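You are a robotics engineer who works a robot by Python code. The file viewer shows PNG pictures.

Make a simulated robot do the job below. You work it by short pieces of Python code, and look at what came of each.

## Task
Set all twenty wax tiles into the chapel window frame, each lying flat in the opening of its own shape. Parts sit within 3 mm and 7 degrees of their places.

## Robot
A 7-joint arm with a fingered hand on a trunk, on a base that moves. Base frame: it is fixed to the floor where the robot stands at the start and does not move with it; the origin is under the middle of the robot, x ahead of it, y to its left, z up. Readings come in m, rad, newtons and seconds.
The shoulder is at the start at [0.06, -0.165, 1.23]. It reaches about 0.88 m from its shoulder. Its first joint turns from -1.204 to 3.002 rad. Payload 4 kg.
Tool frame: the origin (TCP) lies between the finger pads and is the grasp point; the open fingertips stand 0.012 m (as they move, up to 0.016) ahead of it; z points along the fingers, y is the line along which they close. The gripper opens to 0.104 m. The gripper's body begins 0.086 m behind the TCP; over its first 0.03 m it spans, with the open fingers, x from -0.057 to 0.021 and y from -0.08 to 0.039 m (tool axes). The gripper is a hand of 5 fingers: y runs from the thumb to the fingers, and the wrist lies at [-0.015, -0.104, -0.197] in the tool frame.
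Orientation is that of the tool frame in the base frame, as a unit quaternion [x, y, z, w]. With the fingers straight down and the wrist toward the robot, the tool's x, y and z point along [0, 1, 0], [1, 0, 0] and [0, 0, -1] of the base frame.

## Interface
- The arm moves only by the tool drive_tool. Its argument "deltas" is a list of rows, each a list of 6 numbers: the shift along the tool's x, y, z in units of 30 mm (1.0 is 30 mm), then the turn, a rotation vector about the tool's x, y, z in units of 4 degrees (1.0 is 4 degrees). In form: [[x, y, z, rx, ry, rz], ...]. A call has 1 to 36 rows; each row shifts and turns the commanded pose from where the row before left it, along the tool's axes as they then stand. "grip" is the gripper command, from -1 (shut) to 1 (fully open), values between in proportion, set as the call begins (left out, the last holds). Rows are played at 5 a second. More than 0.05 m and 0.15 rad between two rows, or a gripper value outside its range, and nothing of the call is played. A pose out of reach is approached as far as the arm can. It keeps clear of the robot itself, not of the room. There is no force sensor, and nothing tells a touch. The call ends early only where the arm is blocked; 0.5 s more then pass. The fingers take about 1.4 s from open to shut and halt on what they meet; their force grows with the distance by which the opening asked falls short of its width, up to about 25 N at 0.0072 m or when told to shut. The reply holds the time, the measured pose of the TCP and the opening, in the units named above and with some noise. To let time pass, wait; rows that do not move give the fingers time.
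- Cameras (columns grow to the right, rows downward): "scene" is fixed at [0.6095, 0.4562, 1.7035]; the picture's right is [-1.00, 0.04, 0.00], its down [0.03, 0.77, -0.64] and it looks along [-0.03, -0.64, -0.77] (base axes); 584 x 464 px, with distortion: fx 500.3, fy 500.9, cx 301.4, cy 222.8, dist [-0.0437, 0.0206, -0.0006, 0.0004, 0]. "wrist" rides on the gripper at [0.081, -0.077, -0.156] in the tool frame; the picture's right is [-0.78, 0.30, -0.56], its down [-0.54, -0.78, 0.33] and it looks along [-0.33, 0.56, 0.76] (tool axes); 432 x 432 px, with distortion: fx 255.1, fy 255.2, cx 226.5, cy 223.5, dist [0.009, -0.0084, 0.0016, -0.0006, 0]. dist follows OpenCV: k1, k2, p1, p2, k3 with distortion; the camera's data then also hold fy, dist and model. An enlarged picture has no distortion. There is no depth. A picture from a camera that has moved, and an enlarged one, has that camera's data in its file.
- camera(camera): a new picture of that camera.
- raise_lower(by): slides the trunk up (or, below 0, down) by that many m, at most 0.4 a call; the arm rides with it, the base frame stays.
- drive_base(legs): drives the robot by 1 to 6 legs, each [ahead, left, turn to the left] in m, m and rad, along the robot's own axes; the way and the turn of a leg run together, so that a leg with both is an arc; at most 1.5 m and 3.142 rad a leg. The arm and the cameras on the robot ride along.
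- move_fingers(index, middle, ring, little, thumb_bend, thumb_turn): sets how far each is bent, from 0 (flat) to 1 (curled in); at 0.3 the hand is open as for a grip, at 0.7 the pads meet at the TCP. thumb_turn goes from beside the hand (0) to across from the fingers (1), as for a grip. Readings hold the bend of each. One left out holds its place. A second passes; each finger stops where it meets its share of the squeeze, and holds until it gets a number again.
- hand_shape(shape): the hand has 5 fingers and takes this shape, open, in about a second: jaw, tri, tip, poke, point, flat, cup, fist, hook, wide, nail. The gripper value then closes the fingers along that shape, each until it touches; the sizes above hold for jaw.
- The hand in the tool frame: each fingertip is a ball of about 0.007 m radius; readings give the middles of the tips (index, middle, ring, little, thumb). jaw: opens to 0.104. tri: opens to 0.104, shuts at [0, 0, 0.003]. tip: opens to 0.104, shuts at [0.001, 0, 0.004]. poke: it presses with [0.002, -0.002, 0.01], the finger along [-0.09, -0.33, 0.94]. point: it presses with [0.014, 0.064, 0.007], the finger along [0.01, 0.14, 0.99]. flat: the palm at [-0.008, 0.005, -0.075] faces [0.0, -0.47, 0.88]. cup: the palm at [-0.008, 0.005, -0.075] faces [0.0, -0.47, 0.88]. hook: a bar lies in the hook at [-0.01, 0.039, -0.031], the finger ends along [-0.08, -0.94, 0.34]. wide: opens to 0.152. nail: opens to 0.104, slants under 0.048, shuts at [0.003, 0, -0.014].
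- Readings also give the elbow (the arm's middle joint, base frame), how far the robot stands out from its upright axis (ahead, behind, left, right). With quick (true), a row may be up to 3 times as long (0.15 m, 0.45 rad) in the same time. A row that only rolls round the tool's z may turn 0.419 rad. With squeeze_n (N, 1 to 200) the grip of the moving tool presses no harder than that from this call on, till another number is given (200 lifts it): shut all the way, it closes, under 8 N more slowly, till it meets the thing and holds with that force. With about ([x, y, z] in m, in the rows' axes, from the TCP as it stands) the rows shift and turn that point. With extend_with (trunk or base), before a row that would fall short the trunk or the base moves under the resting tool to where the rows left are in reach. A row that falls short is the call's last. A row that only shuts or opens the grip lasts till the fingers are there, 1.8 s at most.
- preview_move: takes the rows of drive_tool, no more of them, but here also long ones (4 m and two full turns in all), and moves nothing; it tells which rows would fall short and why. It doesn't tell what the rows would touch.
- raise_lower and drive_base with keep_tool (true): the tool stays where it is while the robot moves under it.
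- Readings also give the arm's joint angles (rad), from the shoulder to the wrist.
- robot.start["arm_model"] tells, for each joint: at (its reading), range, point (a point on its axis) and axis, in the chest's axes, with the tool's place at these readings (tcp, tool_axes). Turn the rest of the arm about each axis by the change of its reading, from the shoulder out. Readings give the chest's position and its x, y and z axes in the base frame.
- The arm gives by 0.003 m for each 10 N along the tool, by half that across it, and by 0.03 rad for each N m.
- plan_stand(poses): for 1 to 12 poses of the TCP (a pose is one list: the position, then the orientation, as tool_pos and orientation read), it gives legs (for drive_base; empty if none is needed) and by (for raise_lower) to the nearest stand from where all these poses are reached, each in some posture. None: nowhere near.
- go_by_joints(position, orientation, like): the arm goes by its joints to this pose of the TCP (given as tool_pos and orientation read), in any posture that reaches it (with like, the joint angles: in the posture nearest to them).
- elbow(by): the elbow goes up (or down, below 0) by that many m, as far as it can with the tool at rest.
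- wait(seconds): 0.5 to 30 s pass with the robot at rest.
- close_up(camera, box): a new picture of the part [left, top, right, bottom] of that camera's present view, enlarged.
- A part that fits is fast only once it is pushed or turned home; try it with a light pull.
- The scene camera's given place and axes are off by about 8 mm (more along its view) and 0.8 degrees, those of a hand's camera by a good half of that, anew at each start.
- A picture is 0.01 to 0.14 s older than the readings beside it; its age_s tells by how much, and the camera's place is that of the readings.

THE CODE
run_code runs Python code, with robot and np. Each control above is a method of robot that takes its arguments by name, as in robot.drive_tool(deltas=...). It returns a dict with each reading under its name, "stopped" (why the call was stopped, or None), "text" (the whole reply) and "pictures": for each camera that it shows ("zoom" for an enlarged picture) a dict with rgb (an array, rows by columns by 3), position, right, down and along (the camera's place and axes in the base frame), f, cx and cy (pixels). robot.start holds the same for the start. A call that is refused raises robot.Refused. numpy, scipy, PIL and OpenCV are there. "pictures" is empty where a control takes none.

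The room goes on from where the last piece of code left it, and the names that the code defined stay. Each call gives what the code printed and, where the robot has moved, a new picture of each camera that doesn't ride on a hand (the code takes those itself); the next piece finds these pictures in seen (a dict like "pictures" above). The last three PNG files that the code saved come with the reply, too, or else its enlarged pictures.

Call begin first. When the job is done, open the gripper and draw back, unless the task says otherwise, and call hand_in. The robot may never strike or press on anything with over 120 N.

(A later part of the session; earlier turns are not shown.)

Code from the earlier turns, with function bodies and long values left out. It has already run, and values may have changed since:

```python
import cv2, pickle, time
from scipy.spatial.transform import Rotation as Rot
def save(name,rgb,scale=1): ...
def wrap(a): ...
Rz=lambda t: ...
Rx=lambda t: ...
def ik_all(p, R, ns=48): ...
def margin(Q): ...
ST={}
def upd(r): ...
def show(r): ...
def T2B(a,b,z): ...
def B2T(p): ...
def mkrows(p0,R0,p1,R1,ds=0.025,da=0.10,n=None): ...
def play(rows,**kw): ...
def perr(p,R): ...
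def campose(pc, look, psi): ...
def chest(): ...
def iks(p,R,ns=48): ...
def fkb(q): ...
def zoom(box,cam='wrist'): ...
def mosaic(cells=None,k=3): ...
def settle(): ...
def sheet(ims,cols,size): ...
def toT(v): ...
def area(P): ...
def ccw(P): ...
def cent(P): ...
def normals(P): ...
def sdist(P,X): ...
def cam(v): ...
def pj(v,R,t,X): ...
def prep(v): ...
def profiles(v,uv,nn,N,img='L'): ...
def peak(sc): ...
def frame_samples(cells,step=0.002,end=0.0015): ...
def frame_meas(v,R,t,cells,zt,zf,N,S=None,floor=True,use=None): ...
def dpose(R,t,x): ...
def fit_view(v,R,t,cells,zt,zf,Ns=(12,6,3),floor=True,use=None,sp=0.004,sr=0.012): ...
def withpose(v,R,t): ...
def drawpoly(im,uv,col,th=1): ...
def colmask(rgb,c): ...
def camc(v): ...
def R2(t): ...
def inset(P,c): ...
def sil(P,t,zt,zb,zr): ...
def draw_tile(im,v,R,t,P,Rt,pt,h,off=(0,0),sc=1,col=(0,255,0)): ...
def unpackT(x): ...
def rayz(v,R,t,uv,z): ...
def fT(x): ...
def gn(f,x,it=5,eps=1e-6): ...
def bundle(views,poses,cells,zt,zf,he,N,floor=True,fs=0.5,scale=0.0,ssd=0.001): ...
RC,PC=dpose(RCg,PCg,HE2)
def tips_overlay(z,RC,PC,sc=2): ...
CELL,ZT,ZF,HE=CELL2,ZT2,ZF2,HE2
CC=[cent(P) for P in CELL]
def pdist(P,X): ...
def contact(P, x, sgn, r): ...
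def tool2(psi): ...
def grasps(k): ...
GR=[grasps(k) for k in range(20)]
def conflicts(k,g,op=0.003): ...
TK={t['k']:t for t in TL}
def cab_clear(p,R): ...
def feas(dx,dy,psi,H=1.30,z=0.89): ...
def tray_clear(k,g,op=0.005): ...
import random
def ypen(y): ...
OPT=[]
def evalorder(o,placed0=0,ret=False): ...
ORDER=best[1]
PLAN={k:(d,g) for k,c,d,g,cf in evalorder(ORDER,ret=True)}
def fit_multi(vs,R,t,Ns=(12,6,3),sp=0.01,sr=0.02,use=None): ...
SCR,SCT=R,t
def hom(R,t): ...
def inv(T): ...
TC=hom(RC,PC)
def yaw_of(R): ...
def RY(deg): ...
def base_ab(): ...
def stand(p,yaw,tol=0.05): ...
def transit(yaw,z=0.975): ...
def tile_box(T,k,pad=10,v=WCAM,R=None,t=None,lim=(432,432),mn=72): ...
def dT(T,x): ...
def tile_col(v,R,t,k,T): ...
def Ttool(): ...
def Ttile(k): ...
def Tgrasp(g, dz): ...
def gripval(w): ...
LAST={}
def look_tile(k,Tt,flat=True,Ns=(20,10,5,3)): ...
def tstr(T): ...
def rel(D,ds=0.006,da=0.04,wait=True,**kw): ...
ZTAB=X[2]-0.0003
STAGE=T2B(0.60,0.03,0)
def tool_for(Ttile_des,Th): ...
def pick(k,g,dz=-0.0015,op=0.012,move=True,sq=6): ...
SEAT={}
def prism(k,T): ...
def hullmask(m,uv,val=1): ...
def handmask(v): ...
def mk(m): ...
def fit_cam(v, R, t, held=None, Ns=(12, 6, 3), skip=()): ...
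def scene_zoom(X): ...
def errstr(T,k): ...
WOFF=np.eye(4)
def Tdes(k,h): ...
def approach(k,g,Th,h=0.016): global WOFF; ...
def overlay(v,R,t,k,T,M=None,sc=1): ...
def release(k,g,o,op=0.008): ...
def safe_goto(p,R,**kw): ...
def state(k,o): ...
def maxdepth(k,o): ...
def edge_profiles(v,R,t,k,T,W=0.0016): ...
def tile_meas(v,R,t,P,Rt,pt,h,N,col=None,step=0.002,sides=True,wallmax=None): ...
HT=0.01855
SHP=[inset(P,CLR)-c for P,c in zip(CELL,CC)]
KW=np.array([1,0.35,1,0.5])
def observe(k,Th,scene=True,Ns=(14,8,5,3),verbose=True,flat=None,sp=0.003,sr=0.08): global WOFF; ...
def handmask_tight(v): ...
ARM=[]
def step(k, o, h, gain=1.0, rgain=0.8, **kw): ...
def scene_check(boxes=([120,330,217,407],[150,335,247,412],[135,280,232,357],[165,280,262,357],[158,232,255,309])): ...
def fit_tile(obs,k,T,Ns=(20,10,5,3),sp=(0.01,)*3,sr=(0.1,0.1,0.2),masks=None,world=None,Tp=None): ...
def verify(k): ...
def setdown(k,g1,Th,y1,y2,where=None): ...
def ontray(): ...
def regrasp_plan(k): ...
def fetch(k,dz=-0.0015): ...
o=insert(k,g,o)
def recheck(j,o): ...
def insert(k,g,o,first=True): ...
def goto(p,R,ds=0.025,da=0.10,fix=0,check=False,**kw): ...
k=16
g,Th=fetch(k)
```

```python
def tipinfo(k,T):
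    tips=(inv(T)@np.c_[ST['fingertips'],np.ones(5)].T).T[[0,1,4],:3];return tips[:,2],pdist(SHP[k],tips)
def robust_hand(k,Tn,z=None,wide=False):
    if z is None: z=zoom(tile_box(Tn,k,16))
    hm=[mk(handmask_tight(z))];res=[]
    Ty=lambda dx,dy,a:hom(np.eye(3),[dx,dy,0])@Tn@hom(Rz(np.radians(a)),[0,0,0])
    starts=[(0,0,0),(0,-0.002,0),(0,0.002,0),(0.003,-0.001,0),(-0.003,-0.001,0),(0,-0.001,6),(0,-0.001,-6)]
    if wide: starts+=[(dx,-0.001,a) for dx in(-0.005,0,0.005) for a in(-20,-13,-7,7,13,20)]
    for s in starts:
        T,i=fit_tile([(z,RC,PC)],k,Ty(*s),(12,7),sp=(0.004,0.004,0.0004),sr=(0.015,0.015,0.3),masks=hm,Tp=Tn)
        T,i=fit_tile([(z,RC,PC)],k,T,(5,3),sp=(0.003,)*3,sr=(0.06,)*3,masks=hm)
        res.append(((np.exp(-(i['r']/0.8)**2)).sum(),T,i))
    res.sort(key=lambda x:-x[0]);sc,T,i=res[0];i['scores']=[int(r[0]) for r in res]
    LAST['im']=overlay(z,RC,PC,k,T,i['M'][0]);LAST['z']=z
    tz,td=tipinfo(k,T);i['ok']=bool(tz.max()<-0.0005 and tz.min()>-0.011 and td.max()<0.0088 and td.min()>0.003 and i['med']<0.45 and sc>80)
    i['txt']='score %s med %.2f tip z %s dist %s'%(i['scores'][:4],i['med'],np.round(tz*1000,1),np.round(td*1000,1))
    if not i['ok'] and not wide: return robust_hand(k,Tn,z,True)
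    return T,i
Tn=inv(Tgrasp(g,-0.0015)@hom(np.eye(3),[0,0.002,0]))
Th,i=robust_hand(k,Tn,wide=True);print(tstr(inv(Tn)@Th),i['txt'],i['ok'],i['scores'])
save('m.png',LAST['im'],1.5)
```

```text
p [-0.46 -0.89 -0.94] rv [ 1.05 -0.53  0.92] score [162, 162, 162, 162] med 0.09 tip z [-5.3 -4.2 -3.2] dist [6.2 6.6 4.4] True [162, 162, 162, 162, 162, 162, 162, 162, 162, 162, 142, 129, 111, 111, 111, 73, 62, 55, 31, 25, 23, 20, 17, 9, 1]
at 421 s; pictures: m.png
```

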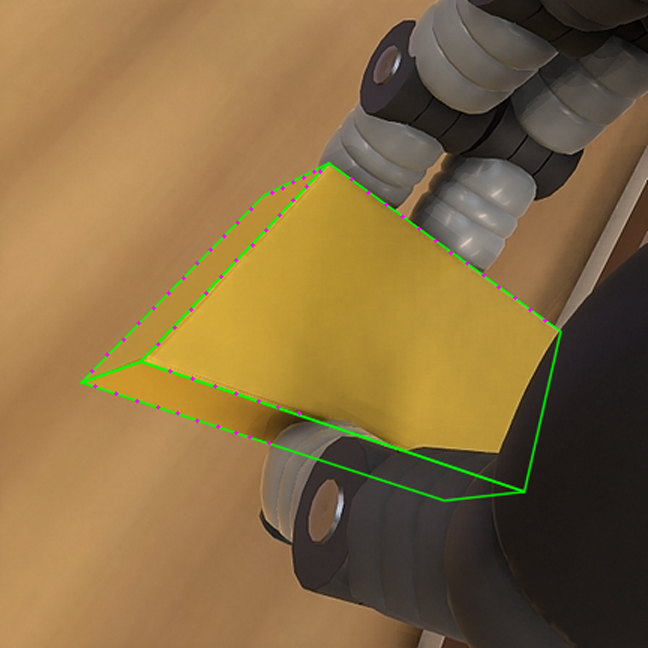

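```python
def pick(k,g,dz=-0.0015,op=0.012,move=True,sq=6,hold=0):
    yaw=np.degrees(wrap(np.radians(g['ps'])+TK[k]['th']));ims=[]
    G=lambda h:Tgrasp(g,h)@hom(np.eye(3),[0,0.0015,0])
    Tg=Ttile(k)@G(0.045)
    if move: transit(yaw);stand(Tg[:3,3],yaw)
    upd(robot.drive_tool(deltas=[[0]*6],grip=gripval(g['w']+op)))
    assert safe_goto(Tg[:3,3]+[0,0,0.02],Tg[:3,:3]) is not None
    goto(Tg[:3,3],Tg[:3,:3],ds=0.01)
    Tt,info=look_tile(k,inv(Ttool())@Ttile(k));LAST['ims']=ims;ims.append(LAST['im'])
    e=inv(Ttile(k))@Ttool()@Tt;print('seen vs map',tstr(e),info['n'],round(info['med'],2))
    assert info['med']<0.4 and info['inl']>120 and np.linalg.norm(e[:3,3])<0.006 and abs(e[2,3])<0.0035
    for h in (0.014,dz):
        for it in range(4):
            D=Tt@G(h)
            if it: D[:2,3]*=0.6;D[2,3]*=0.8
            r=rel(D);assert not r['stopped']
            Tp=inv(D)@Tt;Tt,info=look_tile(k,Tp,Ns=(10,6,3));E=Tt@G(h)
            assert info['med']<0.4 and info['inl']>80 and np.linalg.norm((inv(Tp)@Tt)[:3,3])<0.004
            if np.linalg.norm(E[:2,3])<0.0012 and abs(E[2,3])<(0.002 if h>0.01 else 0.0005): break
    r=upd(robot.drive_tool(deltas=[[0]*6],grip=-1,squeeze_n=sq));settle()
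    if hold: upd(robot.wait(seconds=hold))
    T2,i=robot_h=robust_hand(k,Tt);print('closing',tstr(inv(Tt)@T2),i['txt'],'w',ST['grip_width'],round(g['w'],4));ims.append(LAST['im']);LAST['Th']=T2
    save('m.png',np.hstack(ims));D=inv(Tt)@T2
    assert i['ok'] and np.linalg.norm(D[:3,3])<0.0045 and abs(np.degrees(np.arctan2(D[1,0],D[0,0])))<9,'tile moved in closing'
    rel(hom(np.eye(3),[0,0,-0.004]),ds=0.002)
    if hold:
        upd(robot.wait(seconds=hold));T3,i=robust_hand(k,T2);print('held low',tstr(inv(T2)@T3),i['txt']);assert i['ok'] and np.linalg.norm((inv(T2)@T3)[:3,3])<0.0015
    rel(hom(np.eye(3),[0,0,-0.02]),ds=0.004);rel(hom(np.eye(3),[0,0,-0.06]),ds=0.012)
    T3,i=robust_hand(k,T2);print('lifted',tstr(inv(T2)@T3),i['txt']);ims.append(LAST['im']);LAST['Th']=T3
    save('m.png',np.hstack(ims));assert i['ok'];return T3
def setdown(k,g1,Th,y1,y2,where=None):
    where=STAGE if where is None else where
    transit(y2);stand(where,y2)
    th2=TK[k]['th']+np.radians(y2-y1);Td=lambda h:hom(Rz(th2),np.r_[where[:2],ZTAB+HT+0.0006+h])
    Th,i=robust_hand(k,Th);assert i['ok']
    Tg=Td(0.035)@inv(Th);assert safe_goto(Tg[:3,3],Tg[:3,:3]) is not None
    for h in (0.006,-0.0005):
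        rel(inv(Ttool())@Td(h)@inv(Th),ds=0.005 if h>0 else 0.002)
        Th,i=robust_hand(k,Th);assert i['ok']
    upd(robot.drive_tool(deltas=[[0]*6],grip=gripval(g1['w']+0.012)));settle()
    T2,info=look_tile(k,Th,flat=False,Ns=(10,6,3));Tw=Ttool()@T2;print('set down',tstr(inv(Th)@T2),tstr(Tw),info['n'],round(info['med'],2))
    TK[k].update(xy=Tw[:2,3].copy(),th=np.arctan2(Tw[1,0],Tw[0,0]),z=ZTAB+HT+0.0006,staged=True)
    rel(hom(np.eye(3),[0,0,-0.05]),ds=0.008)
def approach(k,g,Th,h=0.016):
    global WOFF
    transit(g['ps']);stand(np.r_[CC[k],0],g['ps'])
    T2,i=robust_hand(k,Th);print('carried',tstr(inv(Th)@T2),i['txt']);assert i['ok'];Th=T2
    Tg=Tdes(k,0.05)@inv(Th);assert cab_clear(Tg[:3,3],Tg[:3,:3])>0.008
    assert safe_goto(Tg[:3,3],Tg[:3,:3]) is not None
    Tg=Tdes(k,h)@inv(Th);goto(Tg[:3,3],Tg[:3,:3],ds=0.008);settle();WOFF=np.eye(4)
    Th,i=robust_hand(k,Th);assert i['ok']
    o=observe(k,Th,Ns=(5,3,3),sp=0.001,sr=0.03);LAST['o']=o
    assert o['i2']['med']<0.3 and o['i2']['n']>100
    return o
o=approach(k,g,Th);print(ST['joint angles']);o=insert(k,g,o)
```

```text
carried p [ 0.12  0.34 -0.02] rv [-0.85  0.12 -0.34] score [166, 166, 166, 166] med 0.11 tip z [-5.  -4.1 -3.8] dist [5.9 5.7 5. ]
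bottom d=(-2.51,1.00) h=14.91[14.8..15.0] tilt=(-0.05,0.22) yaw=-0.19 gap=-1.71 | tile 178 0.12 fr 2069/1752 0.07 sc 159 0.14 dz -0.0
[1.216, 0.881, -1.564, 1.307, 1.962, -0.813, -0.972]
bottom d=(-0.45,0.20) h=6.66[6.5..6.8] tilt=(0.00,0.27) yaw=-0.13 gap=0.16 | tile 181 0.12 fr 2007/1713 0.07 sc 154 0.13 dz -0.0 slip 0.0/0.1 arm 0.7/0.2
max depth 5.5
bottom d=(-0.04,0.49) h=2.28[1.4..3.0] tilt=(1.58,0.93) yaw=1.70 gap=-0.47 | tile 181 0.14 fr 1954/1665 0.07 sc 158 0.13 dz 0.0 slip 0.5/2.4 arm 0.5/0.4
bottom d=(-0.12,0.42) h=2.70[2.6..2.8] tilt=(-0.36,0.11) yaw=-1.16 gap=-0.33 | tile 185 0.15 fr 1956/1678 0.07 sc 154 0.16 dz 0.0 slip 0.4/2.2 arm 0.3/0.3
bottom d=(-0.86,0.52) h=2.53[2.5..2.6] tilt=(0.10,0.12) yaw=-0.67 gap=-0.59 | tile 184 0.13 fr 1941/1655 0.07 sc 154 0.15 dz -0.0 slip 0.0/0.1 arm 0.9/0.4
bottom d=(-0.70,0.35) h=2.72[2.6..2.8] tilt=(-0.31,0.16) yaw=-0.14 gap=-0.11 | tile 181 0.13 fr 1922/1648 0.07 sc 154 0.15 dz -0.1 slip 0.0/0.0 arm 0.5/0.4
bottom d=(-0.42,0.03) h=1.78[1.6..2.0] tilt=(-0.25,-0.33) yaw=-0.15 gap=0.31 | tile 182 0.12 fr 1935/1648 0.07 sc 145 0.14 dz -0.0 slip 0.0/0.0 arm 0.7/0.4
bottom d=(0.64,0.03) h=-1.18[-1.2..-1.2] tilt=(0.01,-0.04) yaw=0.79 gap=-0.13 | tile 121 0.13 fr 1872/1610 0.07 sc 116 0.35 dz 0.2 slip 0.3/1.0 arm 0.9/0.5
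bottom d=(1.00,0.08) h=-4.75[-8.5..-1.5] tilt=(-3.24,-5.88) yaw=0.31 gap=-0.14 | tile 120 0.24 fr 1863/1601 0.07 sc 118 0.19 dz 0.4 slip 1.2/6.7 arm 0.6/0.4
Traceback (most recent call last):
  File "code57", line 56, in <module>
    o=approach(k,g,Th);print(ST['joint angles']);o=insert(k,g,o)
                                                   ~~~~~~^^^^^^^
  File "code55", line 17, in insert
    o=step(k,o,-min(md,0.006),gain=0.5,rgain=0.5);gap,h0,h1,tl=state(k,o);assert h1<-0.0012 and tl<2.5,'stuck'
                                                                                 ^^^^^^^^^^^^^^^^^^^^^
AssertionError: stuck
at 436 s; pictures: scene, 956_zoom.png, 957_zoom.png, 958_zoom.png
```

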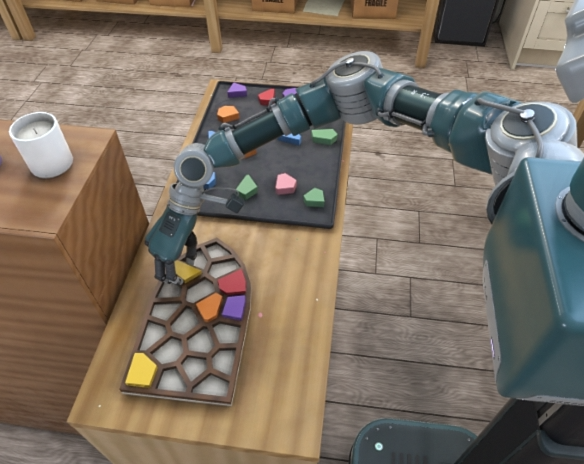

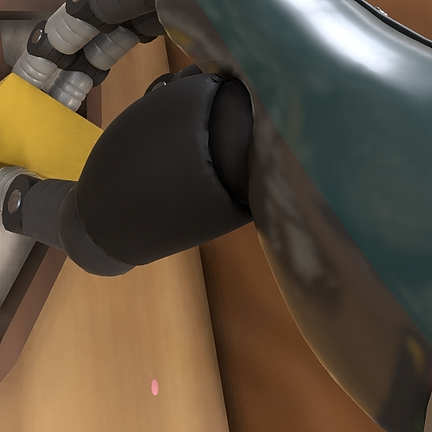

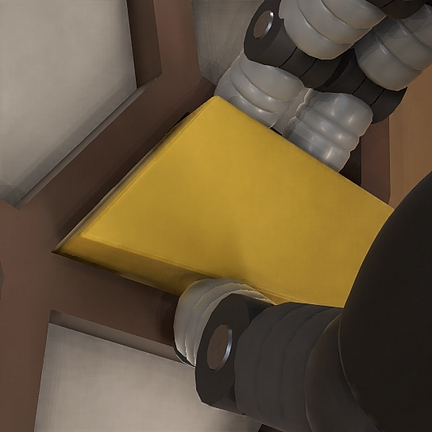

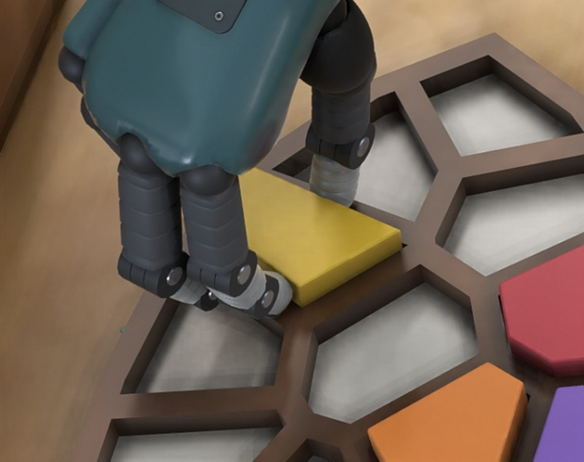

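```python
o=LAST['o'];o=step(k,o,0.006,gain=0.5,rgain=0)
Th,i=robust_hand(k,o['Th']);print(i['txt'],i['ok'],tstr(inv(o['Th'])@Th));o=observe(k,Th,Ns=(5,3,3),sp=0.001,sr=0.03)
R_,t_=scene_check()
save('m.png',np.hstack(o['ims']))
```

```text
bottom d=(-0.15,-0.49) h=5.25[3.7..6.6] tilt=(-1.02,-2.49) yaw=0.98 gap=-0.41 | tile 182 0.12 fr 1969/1669 0.08 sc 153 0.12 dz -0.2 slip 1.0/4.1 arm 1.0/0.0
score [168, 168, 168, 168] med 0.12 tip z [-5.1 -5.7 -3.6] dist [5.8 6.3 5.9] True p [ 0.03 -0.02 -0.  ] rv [ 0.02  0.03 -0.05]
bottom d=(-0.13,-0.49) h=5.24[3.7..6.6] tilt=(-1.01,-2.42) yaw=0.97 gap=-0.40 | tile 183 0.12 fr 1947/1651 0.07 sc 158 0.12 dz -0.0
frame shift mm,deg [-0.0014  0.0059] -0.00403723053048754 3256 0.10394431155763523
at 438 s; pictures: scene, m.png
```

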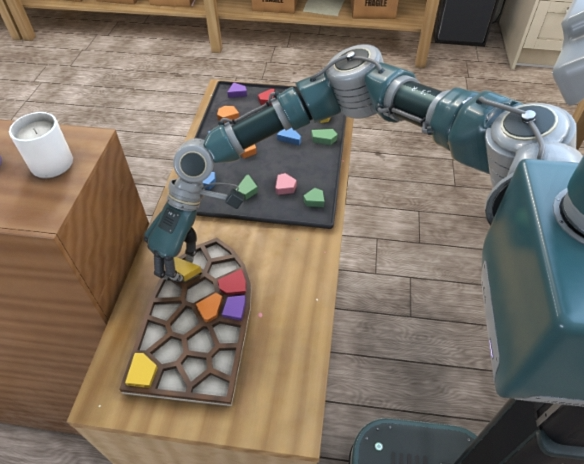

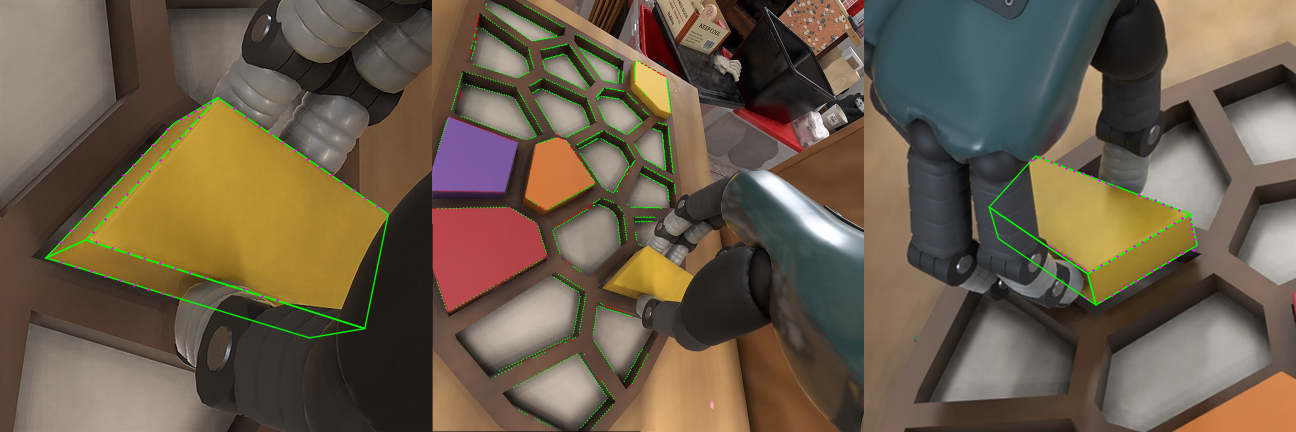

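```python
def hmid(o): return o['T'][2,3]-o['T'][2,2]*HT-ZT
def insert(k,g,o,first=True):
    LAST['o']=o
    if first: o=step(k,o,0.006,gain=0.9,rgain=0.9)
    for attempt in range(4):
        for it in range(9):
            o=step(k,o,0.0024,gain=0.6,rgain=0.6);gap,h0,h1,tl=state(k,o)
            if gap>(0.0002 if it<4 else 0.00005) and tl<1.2: break
        md=maxdepth(k,o);goal=-float(np.clip(md,0.0012,0.0048));print('max depth %.1f'%(md*1000))
        o=step(k,o,max(goal,-0.0016),gain=0.5,rgain=0.5);done=False
        for it in range(7):
            gap,h0,h1,tl=state(k,o);h=hmid(o)
            if tl>4: break
            if h<goal+0.0007 and h1<max(goal+0.002,-0.0025) and h1<-0.0005 and (tl<2.0) and (gap>0.00005 or h1<-0.0028): done=True;break
            if gap<0.00003 and h1>-0.0028: o=step(k,o,max(h,goal),gain=0.6,rgain=0.4)
            else: o=step(k,o,max(h-0.0022,goal),gain=0.5,rgain=0.4)
        if done: break
        print('not in; again');o=step(k,o,0.005,gain=0.5,rgain=0)
        Th,i=robust_hand(k,o['Th']);assert i['ok'];o=observe(k,Th,Ns=(5,3,3),sp=0.001,sr=0.03)
    else: raise RuntimeError('does not go in')
    ims=o['ims'];o=release(k,g,o);LAST['o']=o
    save('m.png',np.hstack([ims[0],o['ims'][0],o['ims'][2]]));return o
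o=insert(k,g,o)
```

```text
bottom d=(0.79,0.30) h=5.80[5.7..5.9] tilt=(-0.15,0.12) yaw=-0.27 gap=-0.16 | tile 184 0.11 fr 1985/1684 0.07 sc 173 0.12 dz 0.0 slip 0.0/0.0 arm 1.0/0.5
bottom d=(0.57,-0.34) h=2.39[2.3..2.5] tilt=(-0.14,0.13) yaw=-0.27 gap=-0.07 | tile 185 0.12 fr 1959/1660 0.07 sc 172 0.13 dz 0.0 slip 0.0/0.1 arm 0.5/0.2
bottom d=(-0.38,-0.41) h=2.60[2.5..2.7] tilt=(-0.08,0.11) yaw=0.26 gap=-0.03 | tile 185 0.11 fr 1969/1658 0.07 sc 170 0.12 dz 0.0 slip 0.0/0.1 arm 0.7/0.4
bottom d=(-0.44,-0.49) h=2.47[2.4..2.5] tilt=(-0.07,0.13) yaw=0.22 gap=-0.11 | tile 185 0.12 fr 1968/1657 0.07 sc 171 0.12 dz 0.0 slip 0.0/0.0 arm 0.4/0.2
bottom d=(0.61,0.39) h=2.77[2.6..2.9] tilt=(-0.33,-0.04) yaw=-1.49 gap=-0.50 | tile 185 0.12 fr 1961/1668 0.07 sc 173 0.13 dz 0.1 slip 0.4/1.3 arm 1.3/0.6
bottom d=(0.45,0.14) h=1.78[1.7..1.9] tilt=(-0.26,0.09) yaw=-0.44 gap=0.12 | tile 185 0.12 fr 1937/1651 0.07 sc 171 0.13 dz 0.0 slip 0.0/0.1 arm 0.7/0.2
max depth 4.5
bottom d=(0.78,-0.35) h=-1.36[-1.5..-1.1] tilt=(-0.37,-0.24) yaw=0.61 gap=-0.30 | tile 125 0.15 fr 1897/1624 0.07 sc 130 0.21 dz -0.0 slip 0.2/1.1 arm 0.4/0.3
bottom d=(-0.72,0.34) h=-1.35[-1.5..-1.1] tilt=(0.57,-0.21) yaw=0.57 gap=-0.15 | tile 124 0.12 fr 1913/1622 0.07 sc 130 0.18 dz -0.1 slip 0.1/0.4 arm 1.1/0.5
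bottom d=(-0.50,-0.23) h=-1.04[-1.1..-1.0] tilt=(0.10,-0.10) yaw=0.56 gap=-0.09 | tile 124 0.14 fr 1894/1606 0.07 sc 131 0.18 dz -0.1 slip 0.0/0.1 arm 0.5/0.3
bottom d=(0.69,0.50) h=-0.97[-1.1..-0.9] tilt=(-0.24,-0.03) yaw=-0.04 gap=-0.18 | tile 124 0.14 fr 1912/1630 0.07 sc 131 0.47 dz 0.2 slip 0.1/0.4 arm 1.1/0.3
bottom d=(-0.43,0.49) h=-0.84[-0.9..-0.8] tilt=(0.13,0.06) yaw=0.12 gap=-0.02 | tile 125 0.13 fr 1904/1617 0.07 sc 131 0.18 dz 0.0 slip 0.1/0.4 arm 0.6/0.1
bottom d=(-0.41,-0.92) h=-0.77[-0.8..-0.7] tilt=(0.13,0.06) yaw=0.09 gap=-0.41 | tile 126 0.12 fr 1891/1607 0.07 sc 131 0.16 dz -0.1 slip 0.1/0.0 arm 1.2/0.1
bottom d=(-0.36,-0.17) h=-1.78[-1.8..-1.7] tilt=(0.20,-0.06) yaw=0.07 gap=0.30 | tile 125 0.14 fr 1886/1612 0.07 sc 130 0.16 dz -0.0 slip 0.0/0.1 arm 1.0/0.0
bottom d=(0.55,0.45) h=-3.81[-3.9..-3.8] tilt=(0.08,0.08) yaw=0.20 gap=-0.14 | tile 122 0.14 fr 1872/1610 0.07 sc 128 0.13 dz -0.0 slip 0.0/0.2 arm 1.0/0.1
not in; again
bottom d=(-0.03,-0.04) h=5.24[5.1..5.4] tilt=(-0.09,0.20) yaw=0.10 gap=0.55 | tile 186 0.13 fr 1979/1670 0.07 sc 172 0.13 dz -0.0 slip 0.1/0.2 arm 0.5/0.0
bottom d=(-0.03,-0.04) h=5.24[5.1..5.4] tilt=(-0.10,0.21) yaw=0.09 gap=0.55 | tile 185 0.12 fr 1977/1668 0.07 sc 172 0.11 dz -0.0
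bottom d=(-0.54,-0.53) h=2.44[2.1..2.9] tilt=(0.31,0.67) yaw=-0.77 gap=-0.40 | tile 186 0.12 fr 1958/1659 0.07 sc 170 0.13 dz 0.1 slip 0.6/1.1 arm 0.4/0.2
bottom d=(-0.22,0.19) h=2.63[2.5..2.8] tilt=(-0.11,0.22) yaw=-0.31 gap=0.22 | tile 184 0.11 fr 1949/1650 0.07 sc 170 0.12 dz 0.0 slip 0.0/0.0 arm 0.5/0.3
max depth 4.4
bottom d=(0.38,-0.53) h=-1.29[-1.9..-0.8] tilt=(0.15,-0.97) yaw=0.62 gap=-0.07 | tile 124 0.15 fr 1902/1629 0.07 sc 128 0.17 dz -0.5 slip 0.6/1.6 arm 1.0/0.2
bottom d=(0.69,-0.05) h=-2.18[-3.1..-1.4] tilt=(-0.57,-1.47) yaw=0.67 gap=-0.07 | tile 120 0.14 fr 1903/1629 0.07 sc 126 0.55 dz 0.3 slip 0.1/0.8 arm 1.0/0.5
bottom d=(-0.15,-0.36) h=-2.22[-2.5..-2.0] tilt=(0.11,-0.47) yaw=0.53 gap=-0.04 | tile 122 0.14 fr 1912/1636 0.06 sc 130 0.25 dz 0.1 slip 0.2/0.6 arm 0.5/0.3
bottom d=(-0.14,-0.32) h=-1.99[-2.2..-1.8] tilt=(0.28,-0.39) yaw=0.13 gap=0.22 | tile 122 0.14 fr 1931/1643 0.07 sc 132 0.25 dz -0.0 slip 0.0/0.1 arm 0.4/0.3
bottom d=(-0.23,0.70) h=-4.66[-4.8..-4.5] tilt=(0.36,-0.10) yaw=0.22 gap=-0.09 | tile 118 0.14 fr 1930/1647 0.07 sc 115 0.14 dz -0.1 slip 0.1/0.3 arm 0.9/0.4
bottom d=(-0.21,0.55) h=-10.26[-10.5..-10.1] tilt=(0.48,-0.42) yaw=-0.00 gap=0.08 | tile 131 0.06 fr 2108/1765 0.07 sc 129 0.11 dz -0.0
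SEATED 16 above floor -0.00 tilt 0.64 | flat fit gap 0.14 med 0.14 inl 249
at 459 s; pictures: scene, m.png
```

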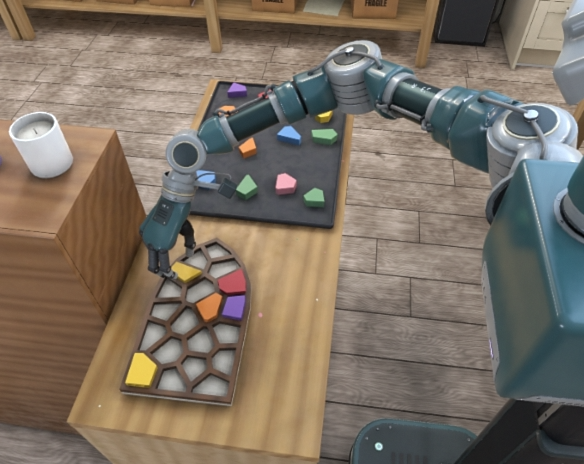

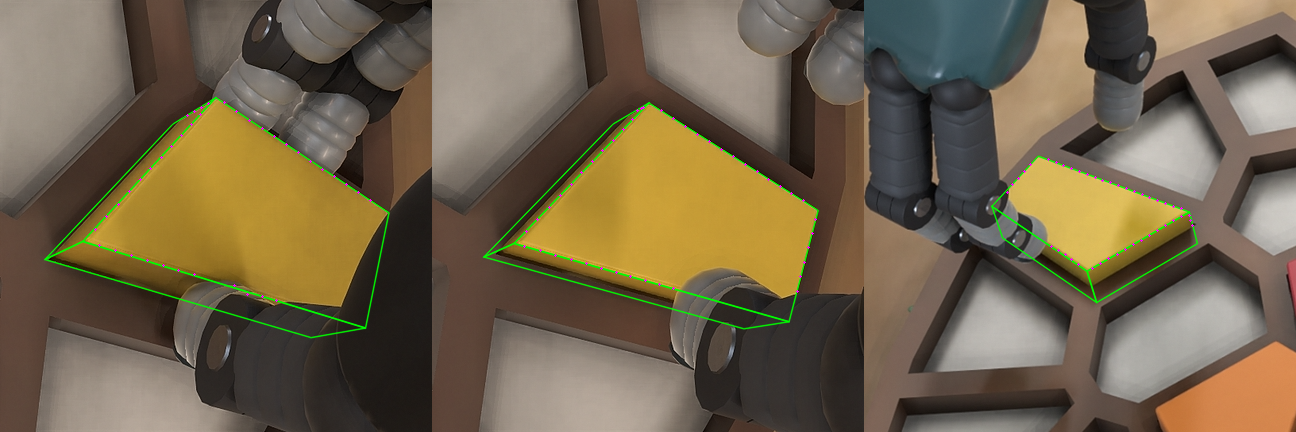

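```python
def insert(k,g,o,first=True):
    LAST['o']=o
    if first: o=step(k,o,0.006,gain=0.9,rgain=0.9)
    for attempt in range(4):
        for it in range(9):
            o=step(k,o,0.0024,gain=0.55,rgain=0.6);gap,h0,h1,tl=state(k,o)
            if gap>(0.00015 if it<3 else 0.0) and tl<1.2: break
        md=maxdepth(k,o);goal=-float(np.clip(md,0.0014,0.0048));print('max depth %.1f'%(md*1000))
        o=step(k,o,max(goal,-0.0018),gain=0.5,rgain=0.5);done=False
        for it in range(9):
            gap,h0,h1,tl=state(k,o);h=hmid(o)
            if tl>4: break
            if h<goal+0.0009 and h1<max(goal+0.002,-0.0025) and h1<-0.0008 and tl<2.0 and (gap>0.00005 or h1<-0.0022): done=True;break
            if it==8: break
            if gap<-0.00012 and h1>-0.0025: o=step(k,o,max(h-0.0003,goal),gain=0.45,rgain=0.4)
            else: o=step(k,o,max(h-0.0024,goal),gain=0.45,rgain=0.4)
        if done: break
        print('not in; again');o=step(k,o,0.005,gain=0.5,rgain=0)
        Th,i=robust_hand(k,o['Th']);assert i['ok'];o=observe(k,Th,Ns=(5,3,3),sp=0.001,sr=0.03)
    else: raise RuntimeError('does not go in')
    ims=o['ims'];o=release(k,g,o);LAST['o']=o
    save('m.png',np.hstack([ims[0],o['ims'][0],o['ims'][2]]));return o
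for k_ in range(20):
    for g_ in GR[k_]:
        g_.setdefault('cost0',g_['cost']);an=g_['an']
        mx=max(abs(an[2]),abs(an[:2].mean()));shear=abs(an[:2].mean()-an[2])/2
        g_['cost']=g_['cost0']+2.0*max(0,mx-12)+1.0*max(0,shear-5)+0.7*max(0,np.abs(an[:2]).max()-20)
def replan():
    global OPT,ORDER,PLAN
    rem=[k for k in range(20) if k not in SEAT];p0=sum(1<<j for j in SEAT);OPT=[]
    for k in range(20):
        aT=B2T(np.r_[TK[k]['xy'],0])[0];hi=105 if aT>0.8 else 128;lo=-85;D={}
        rg=min([g['cost'] for g in GR[k] if g['rim'] and -70<=g['pk']<=hi]+[60])
        for g in GR[k]:
            hp=108 if B2T(np.r_[CC[k],0])[0]>0.82 else 135
            if not(-85<=g['ps']<=hp and g['cab']>0.012): continue
            c=g['cost']+ypen(g['ps']);direct=lo<=g['pk']<=hi and g['rim']
            for key,cc in ([((g['cf'],g['tcf'],True),c+ypen(g['pk']))] if direct else [])+[((g['cf'],frozenset(),False),c+6+0.4*rg)]:
                if key not in D or D[key][0]>cc: D[key]=(cc,g)
        OPT.append([(v[0],sum(1<<j for j in key[0]),sum(1<<j for j in key[1]),key[2],v[1]) for key,v in D.items()])
    best=None;n=len(rem)
    for rs in range(3):
        random.seed(rs);o=rem[:];random.shuffle(o);c=evalorder(o,p0)
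        for it in range(8000):
            T=6*(1-it/8000)+0.1;o2=o[:];x=o2.pop(random.randrange(n));o2.insert(random.randrange(n),x);c2=evalorder(o2,p0)
            if c2<c or random.random()<np.exp((c-c2)/T): o,c=o2,c2
            if best is None or c<best[0]: best=(c,o[:])
    ORDER=best[1];E=evalorder(ORDER,p0,True);PLAN.update({k:(d,g) for k,c,d,g,cf in E});print(best[0])
    for k,c,d,g,cf in E: print(k,TK[k]['c'],'direct' if d else 'REGRASP','pick',round(g['pk']),'place',g['ps'],'cost',round(g['cost']),np.round(g['an']),'mg',round(g['mg']*1000,1),'x0',round(g['x0']*1000),'w',round(g['w']*1000),'conf',cf,'needs empty',sorted(g['cf']),'tray',sorted(g['tcf']))
replan();save('m.png',np.zeros((8,8,3),np.uint8))
```

```text
420.09898215136076
13 pink direct pick 95 place 0 cost 9 [-7. -7. -6.] mg 8.2 x0 0 w 45 conf [] needs empty [14] tray []
6 pink direct pick 112 place -36 cost 9 [-6. -6. -5.] mg 6.6 x0 -2 w 48 conf [] needs empty [7, 9] tray []
4 orange REGRASP pick 130 place -30 cost 10 [-7. -7. -6.] mg 6.4 x0 -1 w 45 conf [] needs empty [3, 5] tray []
3 green direct pick 82 place 30 cost 17 [11. 11. 12.] mg 6.1 x0 2 w 41 conf [] needs empty [1, 7] tray []
5 blue direct pick 94 place 18 cost 36 [-17. -17. -14.] mg 6.1 x0 -6 w 44 conf [] needs empty [9] tray [15]
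8 red REGRASP pick -75 place 93 cost 14 [6. 6. 7.] mg 6.0 x0 7 w 40 conf [12] needs empty [7, 12] tray []
19 orange direct pick 34 place -57 cost 25 [ 2.  2. 12.] mg 3.2 x0 7 w 39 conf [] needs empty [18] tray [12]
17 purple direct pick 6 place -24 cost 31 [-16. -16. -17.] mg 9.6 x0 0 w 48 conf [] needs empty [18] tray []
1 red direct pick 88 place -6 cost 18 [ 2.  2. -7.] mg 3.0 x0 7 w 53 conf [0] needs empty [0, 2] tray []
14 blue direct pick 12 place 60 cost 20 [ 19. -17.  -0.] mg 3.4 x0 1 w 59 conf [] needs empty [9, 10, 18] tray []
18 green direct pick 94 place -60 cost 12 [-9. -9. -7.] mg 7.2 x0 0 w 37 conf [19, 15] needs empty [15, 19] tray []
10 green direct pick 50 place -12 cost 32 [13. 13. 13.] mg 3.6 x0 8 w 44 conf [] needs empty [9] tray []
2 blue direct pick 6 place 81 cost 13 [10. 10.  8.] mg 10.4 x0 0 w 36 conf [] needs empty [7] tray []
9 yellow direct pick -4 place -33 cost 12 [8. 8. 9.] mg 13.3 x0 0 w 43 conf [10, 6] needs empty [6, 10] tray []
7 purple direct pick 9 place -6 cost 22 [ 25. -25.  -7.] mg 6.2 x0 -1 w 36 conf [3, 6] needs empty [3, 6] tray []
at 459 s; pictures: m.png
```

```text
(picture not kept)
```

```python
def fetch(k,dz=-0.0015,hold=0):
    d,g=PLAN[k]
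    if not d and not TK[k].get('staged'):
        g1,y2=regrasp_plan(k);Th=pick(k,g1,dz=-0.002,hold=3 if g1['cost']>20 else 0);setdown(k,g1,Th,g1['pk'],y2)
    elif not TK[k].get('staged'): assert not g['tcf']&ontray()
    return g,pick(k,g,dz=dz,hold=hold or (3 if g['cost']>19 else 0))
def do(k,**kw):
    print('== tile',k,TK[k]['c']);g,Th=fetch(k,**kw);o=approach(k,g,Th);o=insert(k,g,o);assert o['ok'];return o
o=do(13)
```

```text
== tile 13 pink
seen vs map p [-0.79  0.15 -0.33] rv [0.01 0.02 0.01] [242] 0.07
closing p [-0.29 -0.01 -0.12] rv [-0.28  0.26  1.12] score [186, 186, 186, 186] med 0.09 tip z [-5.7 -5.4 -5.3] dist [5.7 7.  4.8] w 0.0383 0.0446
lifted p [0.08 0.38 0.25] rv [ 0.01  0.3  -0.93] score [190, 190, 190, 190] med 0.09 tip z [-5.8 -5.5 -4.9] dist [5.6 7.2 5.4]
carried p [-0.32 -0.21 -0.27] rv [-0.15  0.02  0.5 ] score [187, 187, 187, 186] med 0.10 tip z [-5.5 -5.9 -5.4] dist [5.9 6.  5. ]
bottom d=(-0.64,-2.76) h=16.06[15.8..16.5] tilt=(0.61,-0.62) yaw=-0.08 gap=-1.95 | tile 205 0.12 fr 837/768 0.09 sc 202 0.22 dz 0.1
bottom d=(0.09,-0.62) h=6.43[5.8..7.4] tilt=(-1.72,-0.23) yaw=-0.22 gap=0.13 | tile 204 0.12 fr 761/700 0.10 sc 192 0.20 dz 0.0 slip 0.5/1.5 arm 0.6/0.3
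bottom d=(-0.21,-0.39) h=3.45[3.2..3.8] tilt=(-0.65,-0.23) yaw=0.30 gap=0.12 | tile 201 0.15 fr 788/719 0.10 sc 195 0.19 dz -0.0 slip 0.1/0.1 arm 1.2/0.4
bottom d=(-0.12,0.03) h=2.32[2.2..2.4] tilt=(-0.17,-0.14) yaw=-0.21 gap=0.50 | tile 202 0.12 fr 787/718 0.09 sc 195 0.18 dz -0.1 slip 0.0/0.1 arm 0.2/0.4
max depth 4.2
bottom d=(-0.34,-0.33) h=-1.13[-1.3..-1.0] tilt=(0.20,0.11) yaw=-0.16 gap=0.10 | tile 150 0.18 fr 795/729 0.10 sc 141 0.21 dz 0.1 slip 0.4/0.5 arm 0.7/0.2
bottom d=(-0.33,0.72) h=-4.05[-4.2..-3.9] tilt=(0.22,0.29) yaw=-0.12 gap=-0.12 | tile 146 0.19 fr 764/710 0.10 sc 138 0.19 dz 0.1 slip 0.1/0.2 arm 1.0/0.1
bottom d=(-0.08,0.48) h=-10.37[-10.4..-10.3] tilt=(0.14,-0.01) yaw=0.09 gap=0.13 | tile 160 0.08 fr 794/719 0.11 sc 162 0.14 dz -0.3
SEATED 13 above floor -0.11 tilt 0.14 | flat fit gap 0.11 med 0.14 inl 311
at 499 s; pictures: scene, m.png
```

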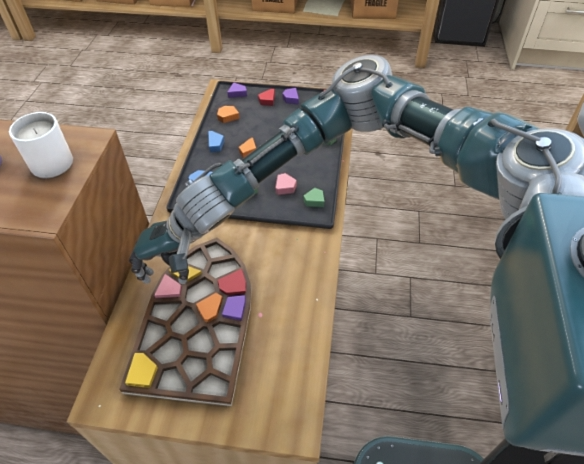

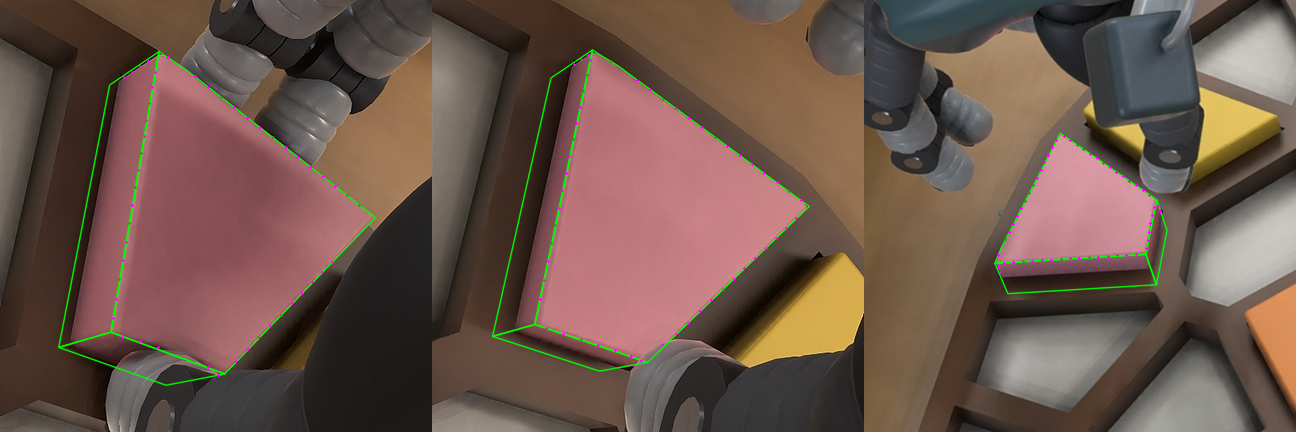

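```python
o=do(6)
```

```text
== tile 6 pink
seen vs map p [-0.51  1.49 -0.63] rv [ 0.02 -0.   -0.1 ] [220] 0.12
closing p [0.72 0.35 0.1 ] rv [ 0.28  2.03 -0.08] score [157, 156, 156, 156] med 0.22 tip z [-5.  -4.6 -5.3] dist [6.1 6.7 5.8] w 0.0425 0.0484
lifted p [-0.52  0.23 -0.32] rv [-1.13 -2.    2.01] score [162, 159, 159, 159] med 0.15 tip z [-5.2 -5.2 -3.7] dist [6.2 6.7 5.4]
carried p [-0.15  0.13 -0.16] rv [ 1.02 -1.4  -0.65] score [157, 157, 157, 157] med 0.19 tip z [-5.5 -5.8 -3.4] dist [6.  5.4 5.2]
bottom d=(0.15,-1.31) h=14.71[13.7..15.7] tilt=(-1.68,1.48) yaw=0.35 gap=-0.59 | tile 179 0.13 fr 904/778 0.09 sc 81 0.15 dz 0.1
bottom d=(-0.54,-0.12) h=6.08[5.6..6.5] tilt=(-0.53,0.92) yaw=0.19 gap=0.05 | tile 184 0.16 fr 853/740 0.09 sc 82 0.18 dz 0.2 slip 0.3/1.1 arm 0.4/0.5
bottom d=(0.49,0.10) h=3.03[2.8..3.3] tilt=(-0.32,0.51) yaw=0.26 gap=0.10 | tile 183 0.15 fr 848/733 0.10 sc 91 0.18 dz 0.2 slip 0.0/0.2 arm 1.0/0.3
bottom d=(-0.16,-0.36) h=2.59[2.4..2.8] tilt=(-0.34,-0.32) yaw=-0.06 gap=0.25 | tile 182 0.27 fr 862/748 0.09 sc 92 0.25 dz 0.1 slip 0.1/0.4 arm 0.6/0.5
max depth 4.2
bottom d=(-0.34,-0.23) h=-3.01[-3.2..-2.8] tilt=(0.41,0.10) yaw=-0.33 gap=0.13 | tile 124 0.27 fr 788/670 0.13 sc 58 0.28 dz 0.3 slip 0.4/0.8 arm 1.6/0.6
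bottom d=(0.09,0.63) h=-2.81[-3.5..-2.2] tilt=(-0.52,1.56) yaw=0.03 gap=0.01 | tile 146 0.21 fr 869/751 0.10 sc 58 0.25 dz -0.1 slip 0.1/1.1 arm 1.9/0.7
bottom d=(0.04,0.02) h=-5.09[-5.7..-4.6] tilt=(1.14,-0.09) yaw=-0.49 gap=0.46 | tile 147 0.19 fr 790/674 0.14 sc 56 0.30 dz 0.1 slip 0.3/1.5 arm 1.4/0.5
bottom d=(-0.26,0.34) h=-10.81[-10.9..-10.7] tilt=(0.19,0.01) yaw=-0.23 gap=0.19 | tile 142 0.06 fr 839/729 0.13 sc 84 0.15 dz 0.2
SEATED 6 above floor -0.55 tilt 0.19 | flat fit gap -0.00 med 0.21 inl 210
at 542 s; pictures: scene, m.png
```

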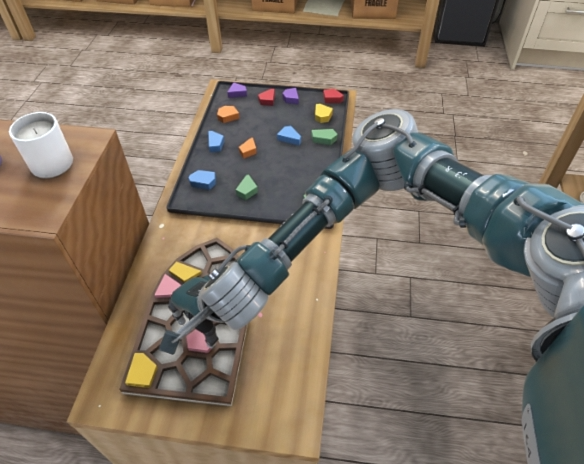

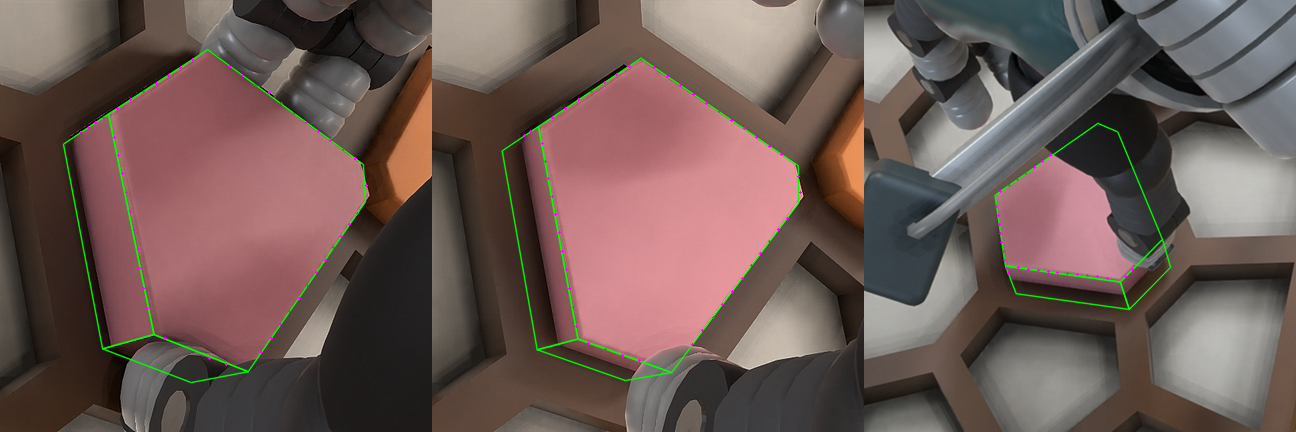

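```python
def showfit(o):
    i2=o['i2'];im=o['v']['rgb'].copy();im[i2['m']>0]//=2
    for a,r_ in zip(i2['A'],i2['r']): cv2.circle(im,(int(round(a[0])),int(round(a[1]))),2,(0,255,0) if abs(r_)<0.3 else (255,255,0) if abs(r_)<0.7 else (255,0,0),-1)
    print([(int(j),int((i2['A'][:,7]==j).sum()),round(float(np.median(np.abs(i2['r'][i2['A'][:,7]==j]))),2)) for j in np.unique(i2['A'][:,7])]);return im
im=showfit(o)
C=o['Tw']@TC;R,t,i2=fit_cam(o['v'],C[:3,:3],C[:3,3],(6,o['Th']),Ns=(4,3,3),skip=(6,));print(tstr(inv(C)@hom(R,t)),i2['n'],i2['med'])
save('m.png',im)
```

```text
[(-1, 729, 0.13), (0, 64, 0.16), (11, 24, 0.2), (13, 22, 0.11)]
p [-0.    0.01 -0.  ] rv [ 0.  0. -0.] 840 0.1323648182187431
at 542 s; pictures: m.png
```

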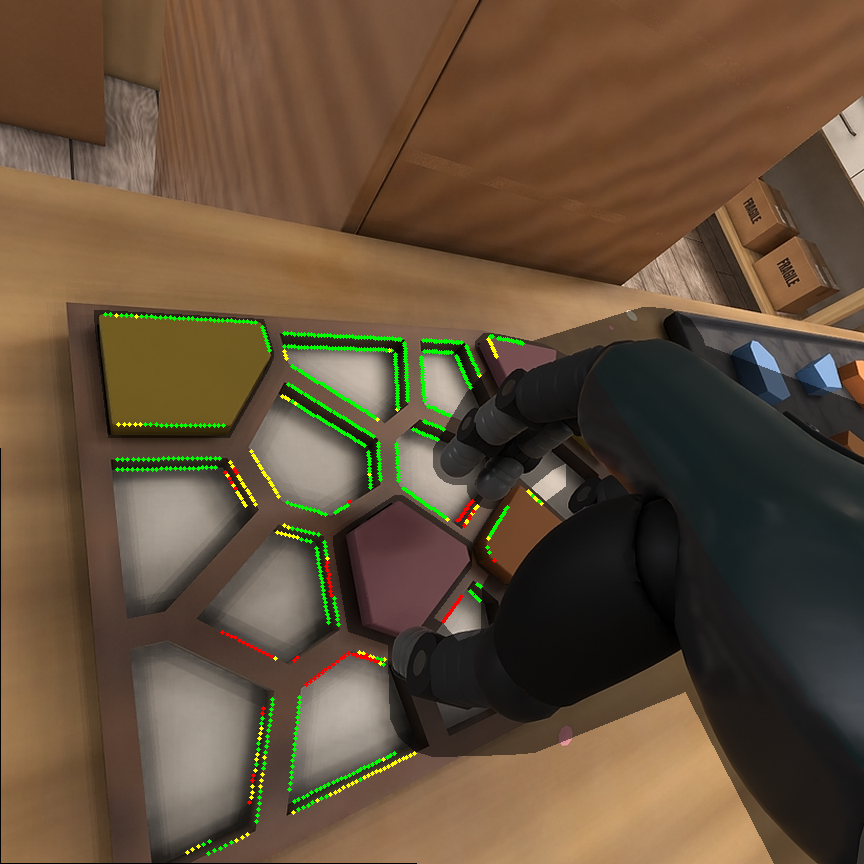

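```python
def frame_meas(v,R,t,cells,zt,zf,N,S=None,floor=True,use=None):
    prep(v)
    if S is None:S=frame_samples(cells)
    if use is not None:S=S[np.isin(S[:,0],use)]
    out=[]
    for kind,z in ((0,zt),(1,zf)):
        if kind and not floor: continue
        X=np.c_[S[:,3:5],np.full(len(S),z)];n3=np.c_[S[:,5:7],np.zeros(len(S))];tg=np.c_[-n3[:,1],n3[:,0],n3[:,2]]
        dep=((X-t)@R)[:,2];uv=pj(v,R,t,X);d=pj(v,R,t,X+1e-4*tg)-uv;d/=np.linalg.norm(d,axis=1)[:,None];nn=np.c_[d[:,1],-d[:,0]]
        nn*=np.sign(((pj(v,R,t,X+1e-4*n3)-uv)*nn).sum(1))[:,None]
        wpx=((pj(v,R,t,X*[1,1,0]+[0,0,zt])-pj(v,R,t,X*[1,1,0]+[0,0,zf]))*nn).sum(1)
        M=N+4;pr,ok=profiles(v,uv,nn,M,'F');ok&=dep>0.03
        GL=(pr[:,2:]-pr[:,:-2])[:,3:-3]
        if kind==0:
            wall=wpx>0;ok&=(wpx>3.5)|(wpx<-1.0)
            sb=-(GL[...,2]+GL[...,1])/80;sch=(GL[...,0]-1.08*GL[...,2])/40
            sc=np.where(wall[:,None],GL[...,0]/40,np.where((sb.max(1)>0.55)[:,None],sb,sch))
            Xf=t+(X-t)*((zf-t[2])/(zt-t[2]));ins=np.zeros(len(S),bool)
            for ci in np.unique(S[:,0]).astype(int):
                m=S[:,0]==ci;ins[m]=sdist(cells[ci],Xf[m]-0.0)<-0.0001
            ok&=wall|ins
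        else:
            sc=-(GL[...,2]+GL[...,1])/80;ok&=wpx>3.5
            Xt=t+(X-t)*((zt-t[2])/(zf-t[2]))
            for ci in np.unique(S[:,0]).astype(int):
                m=S[:,0]==ci;ok[m]&=sdist(cells[ci],Xt[m])<-0.0007
        s,b,k=peak(sc);i=np.arange(len(S));co=pr[i,np.minimum(k+4+3,2*M)];ci_=pr[i,np.maximum(k+4-3,0)]
        ok&=b>0.15
        if kind==0:
            ok&=(co[:,0]>1.15*co[:,1])&(co[:,0]<1.9*co[:,1])&(co[:,1]>0.98*co[:,2])&(co[:,1]<1.6*co[:,2])&(co[:,0]>45)&(co[:,0]<175)
            ok&=np.where(wpx>0,ci_[:,0]>1.1*ci_[:,1],ci_[:,0]<1.3*ci_[:,1])
        else: ok&=(co[:,0]>1.1*co[:,1])&(ci_[:,0]<1.35*ci_[:,1])
        m=uv+nn*(s-N)[:,None]
        out.append(np.c_[S[:,:3],np.full(len(S),kind),m,nn,X][ok])
    return np.vstack(out)
R,t,i2=fit_cam(o['v'],C[:3,:3],C[:3,3],(6,o['Th']),Ns=(8,5,3,3),skip=(6,));print(tstr(inv(C)@hom(R,t)),i2['n'],i2['med'])
print('tile by new fit',errstr(hom(R,t)@inv(TC)@o['Th'],6))
o2=dict(o,i2=i2);save('m.png',showfit(o2))
```

```text
p [ 0.02  0.05 -0.02] rv [ 0.01 -0.    0.  ] 872 0.13816226490106098
tile by new fit bottom d=(-0.27,0.35) h=-10.80[-10.9..-10.7] tilt=(0.19,-0.01) yaw=-0.23 gap=0.18
[(-1, 762, 0.13), (0, 64, 0.15), (11, 24, 0.21), (13, 22, 0.12)]
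at 542 s; pictures: m.png
```

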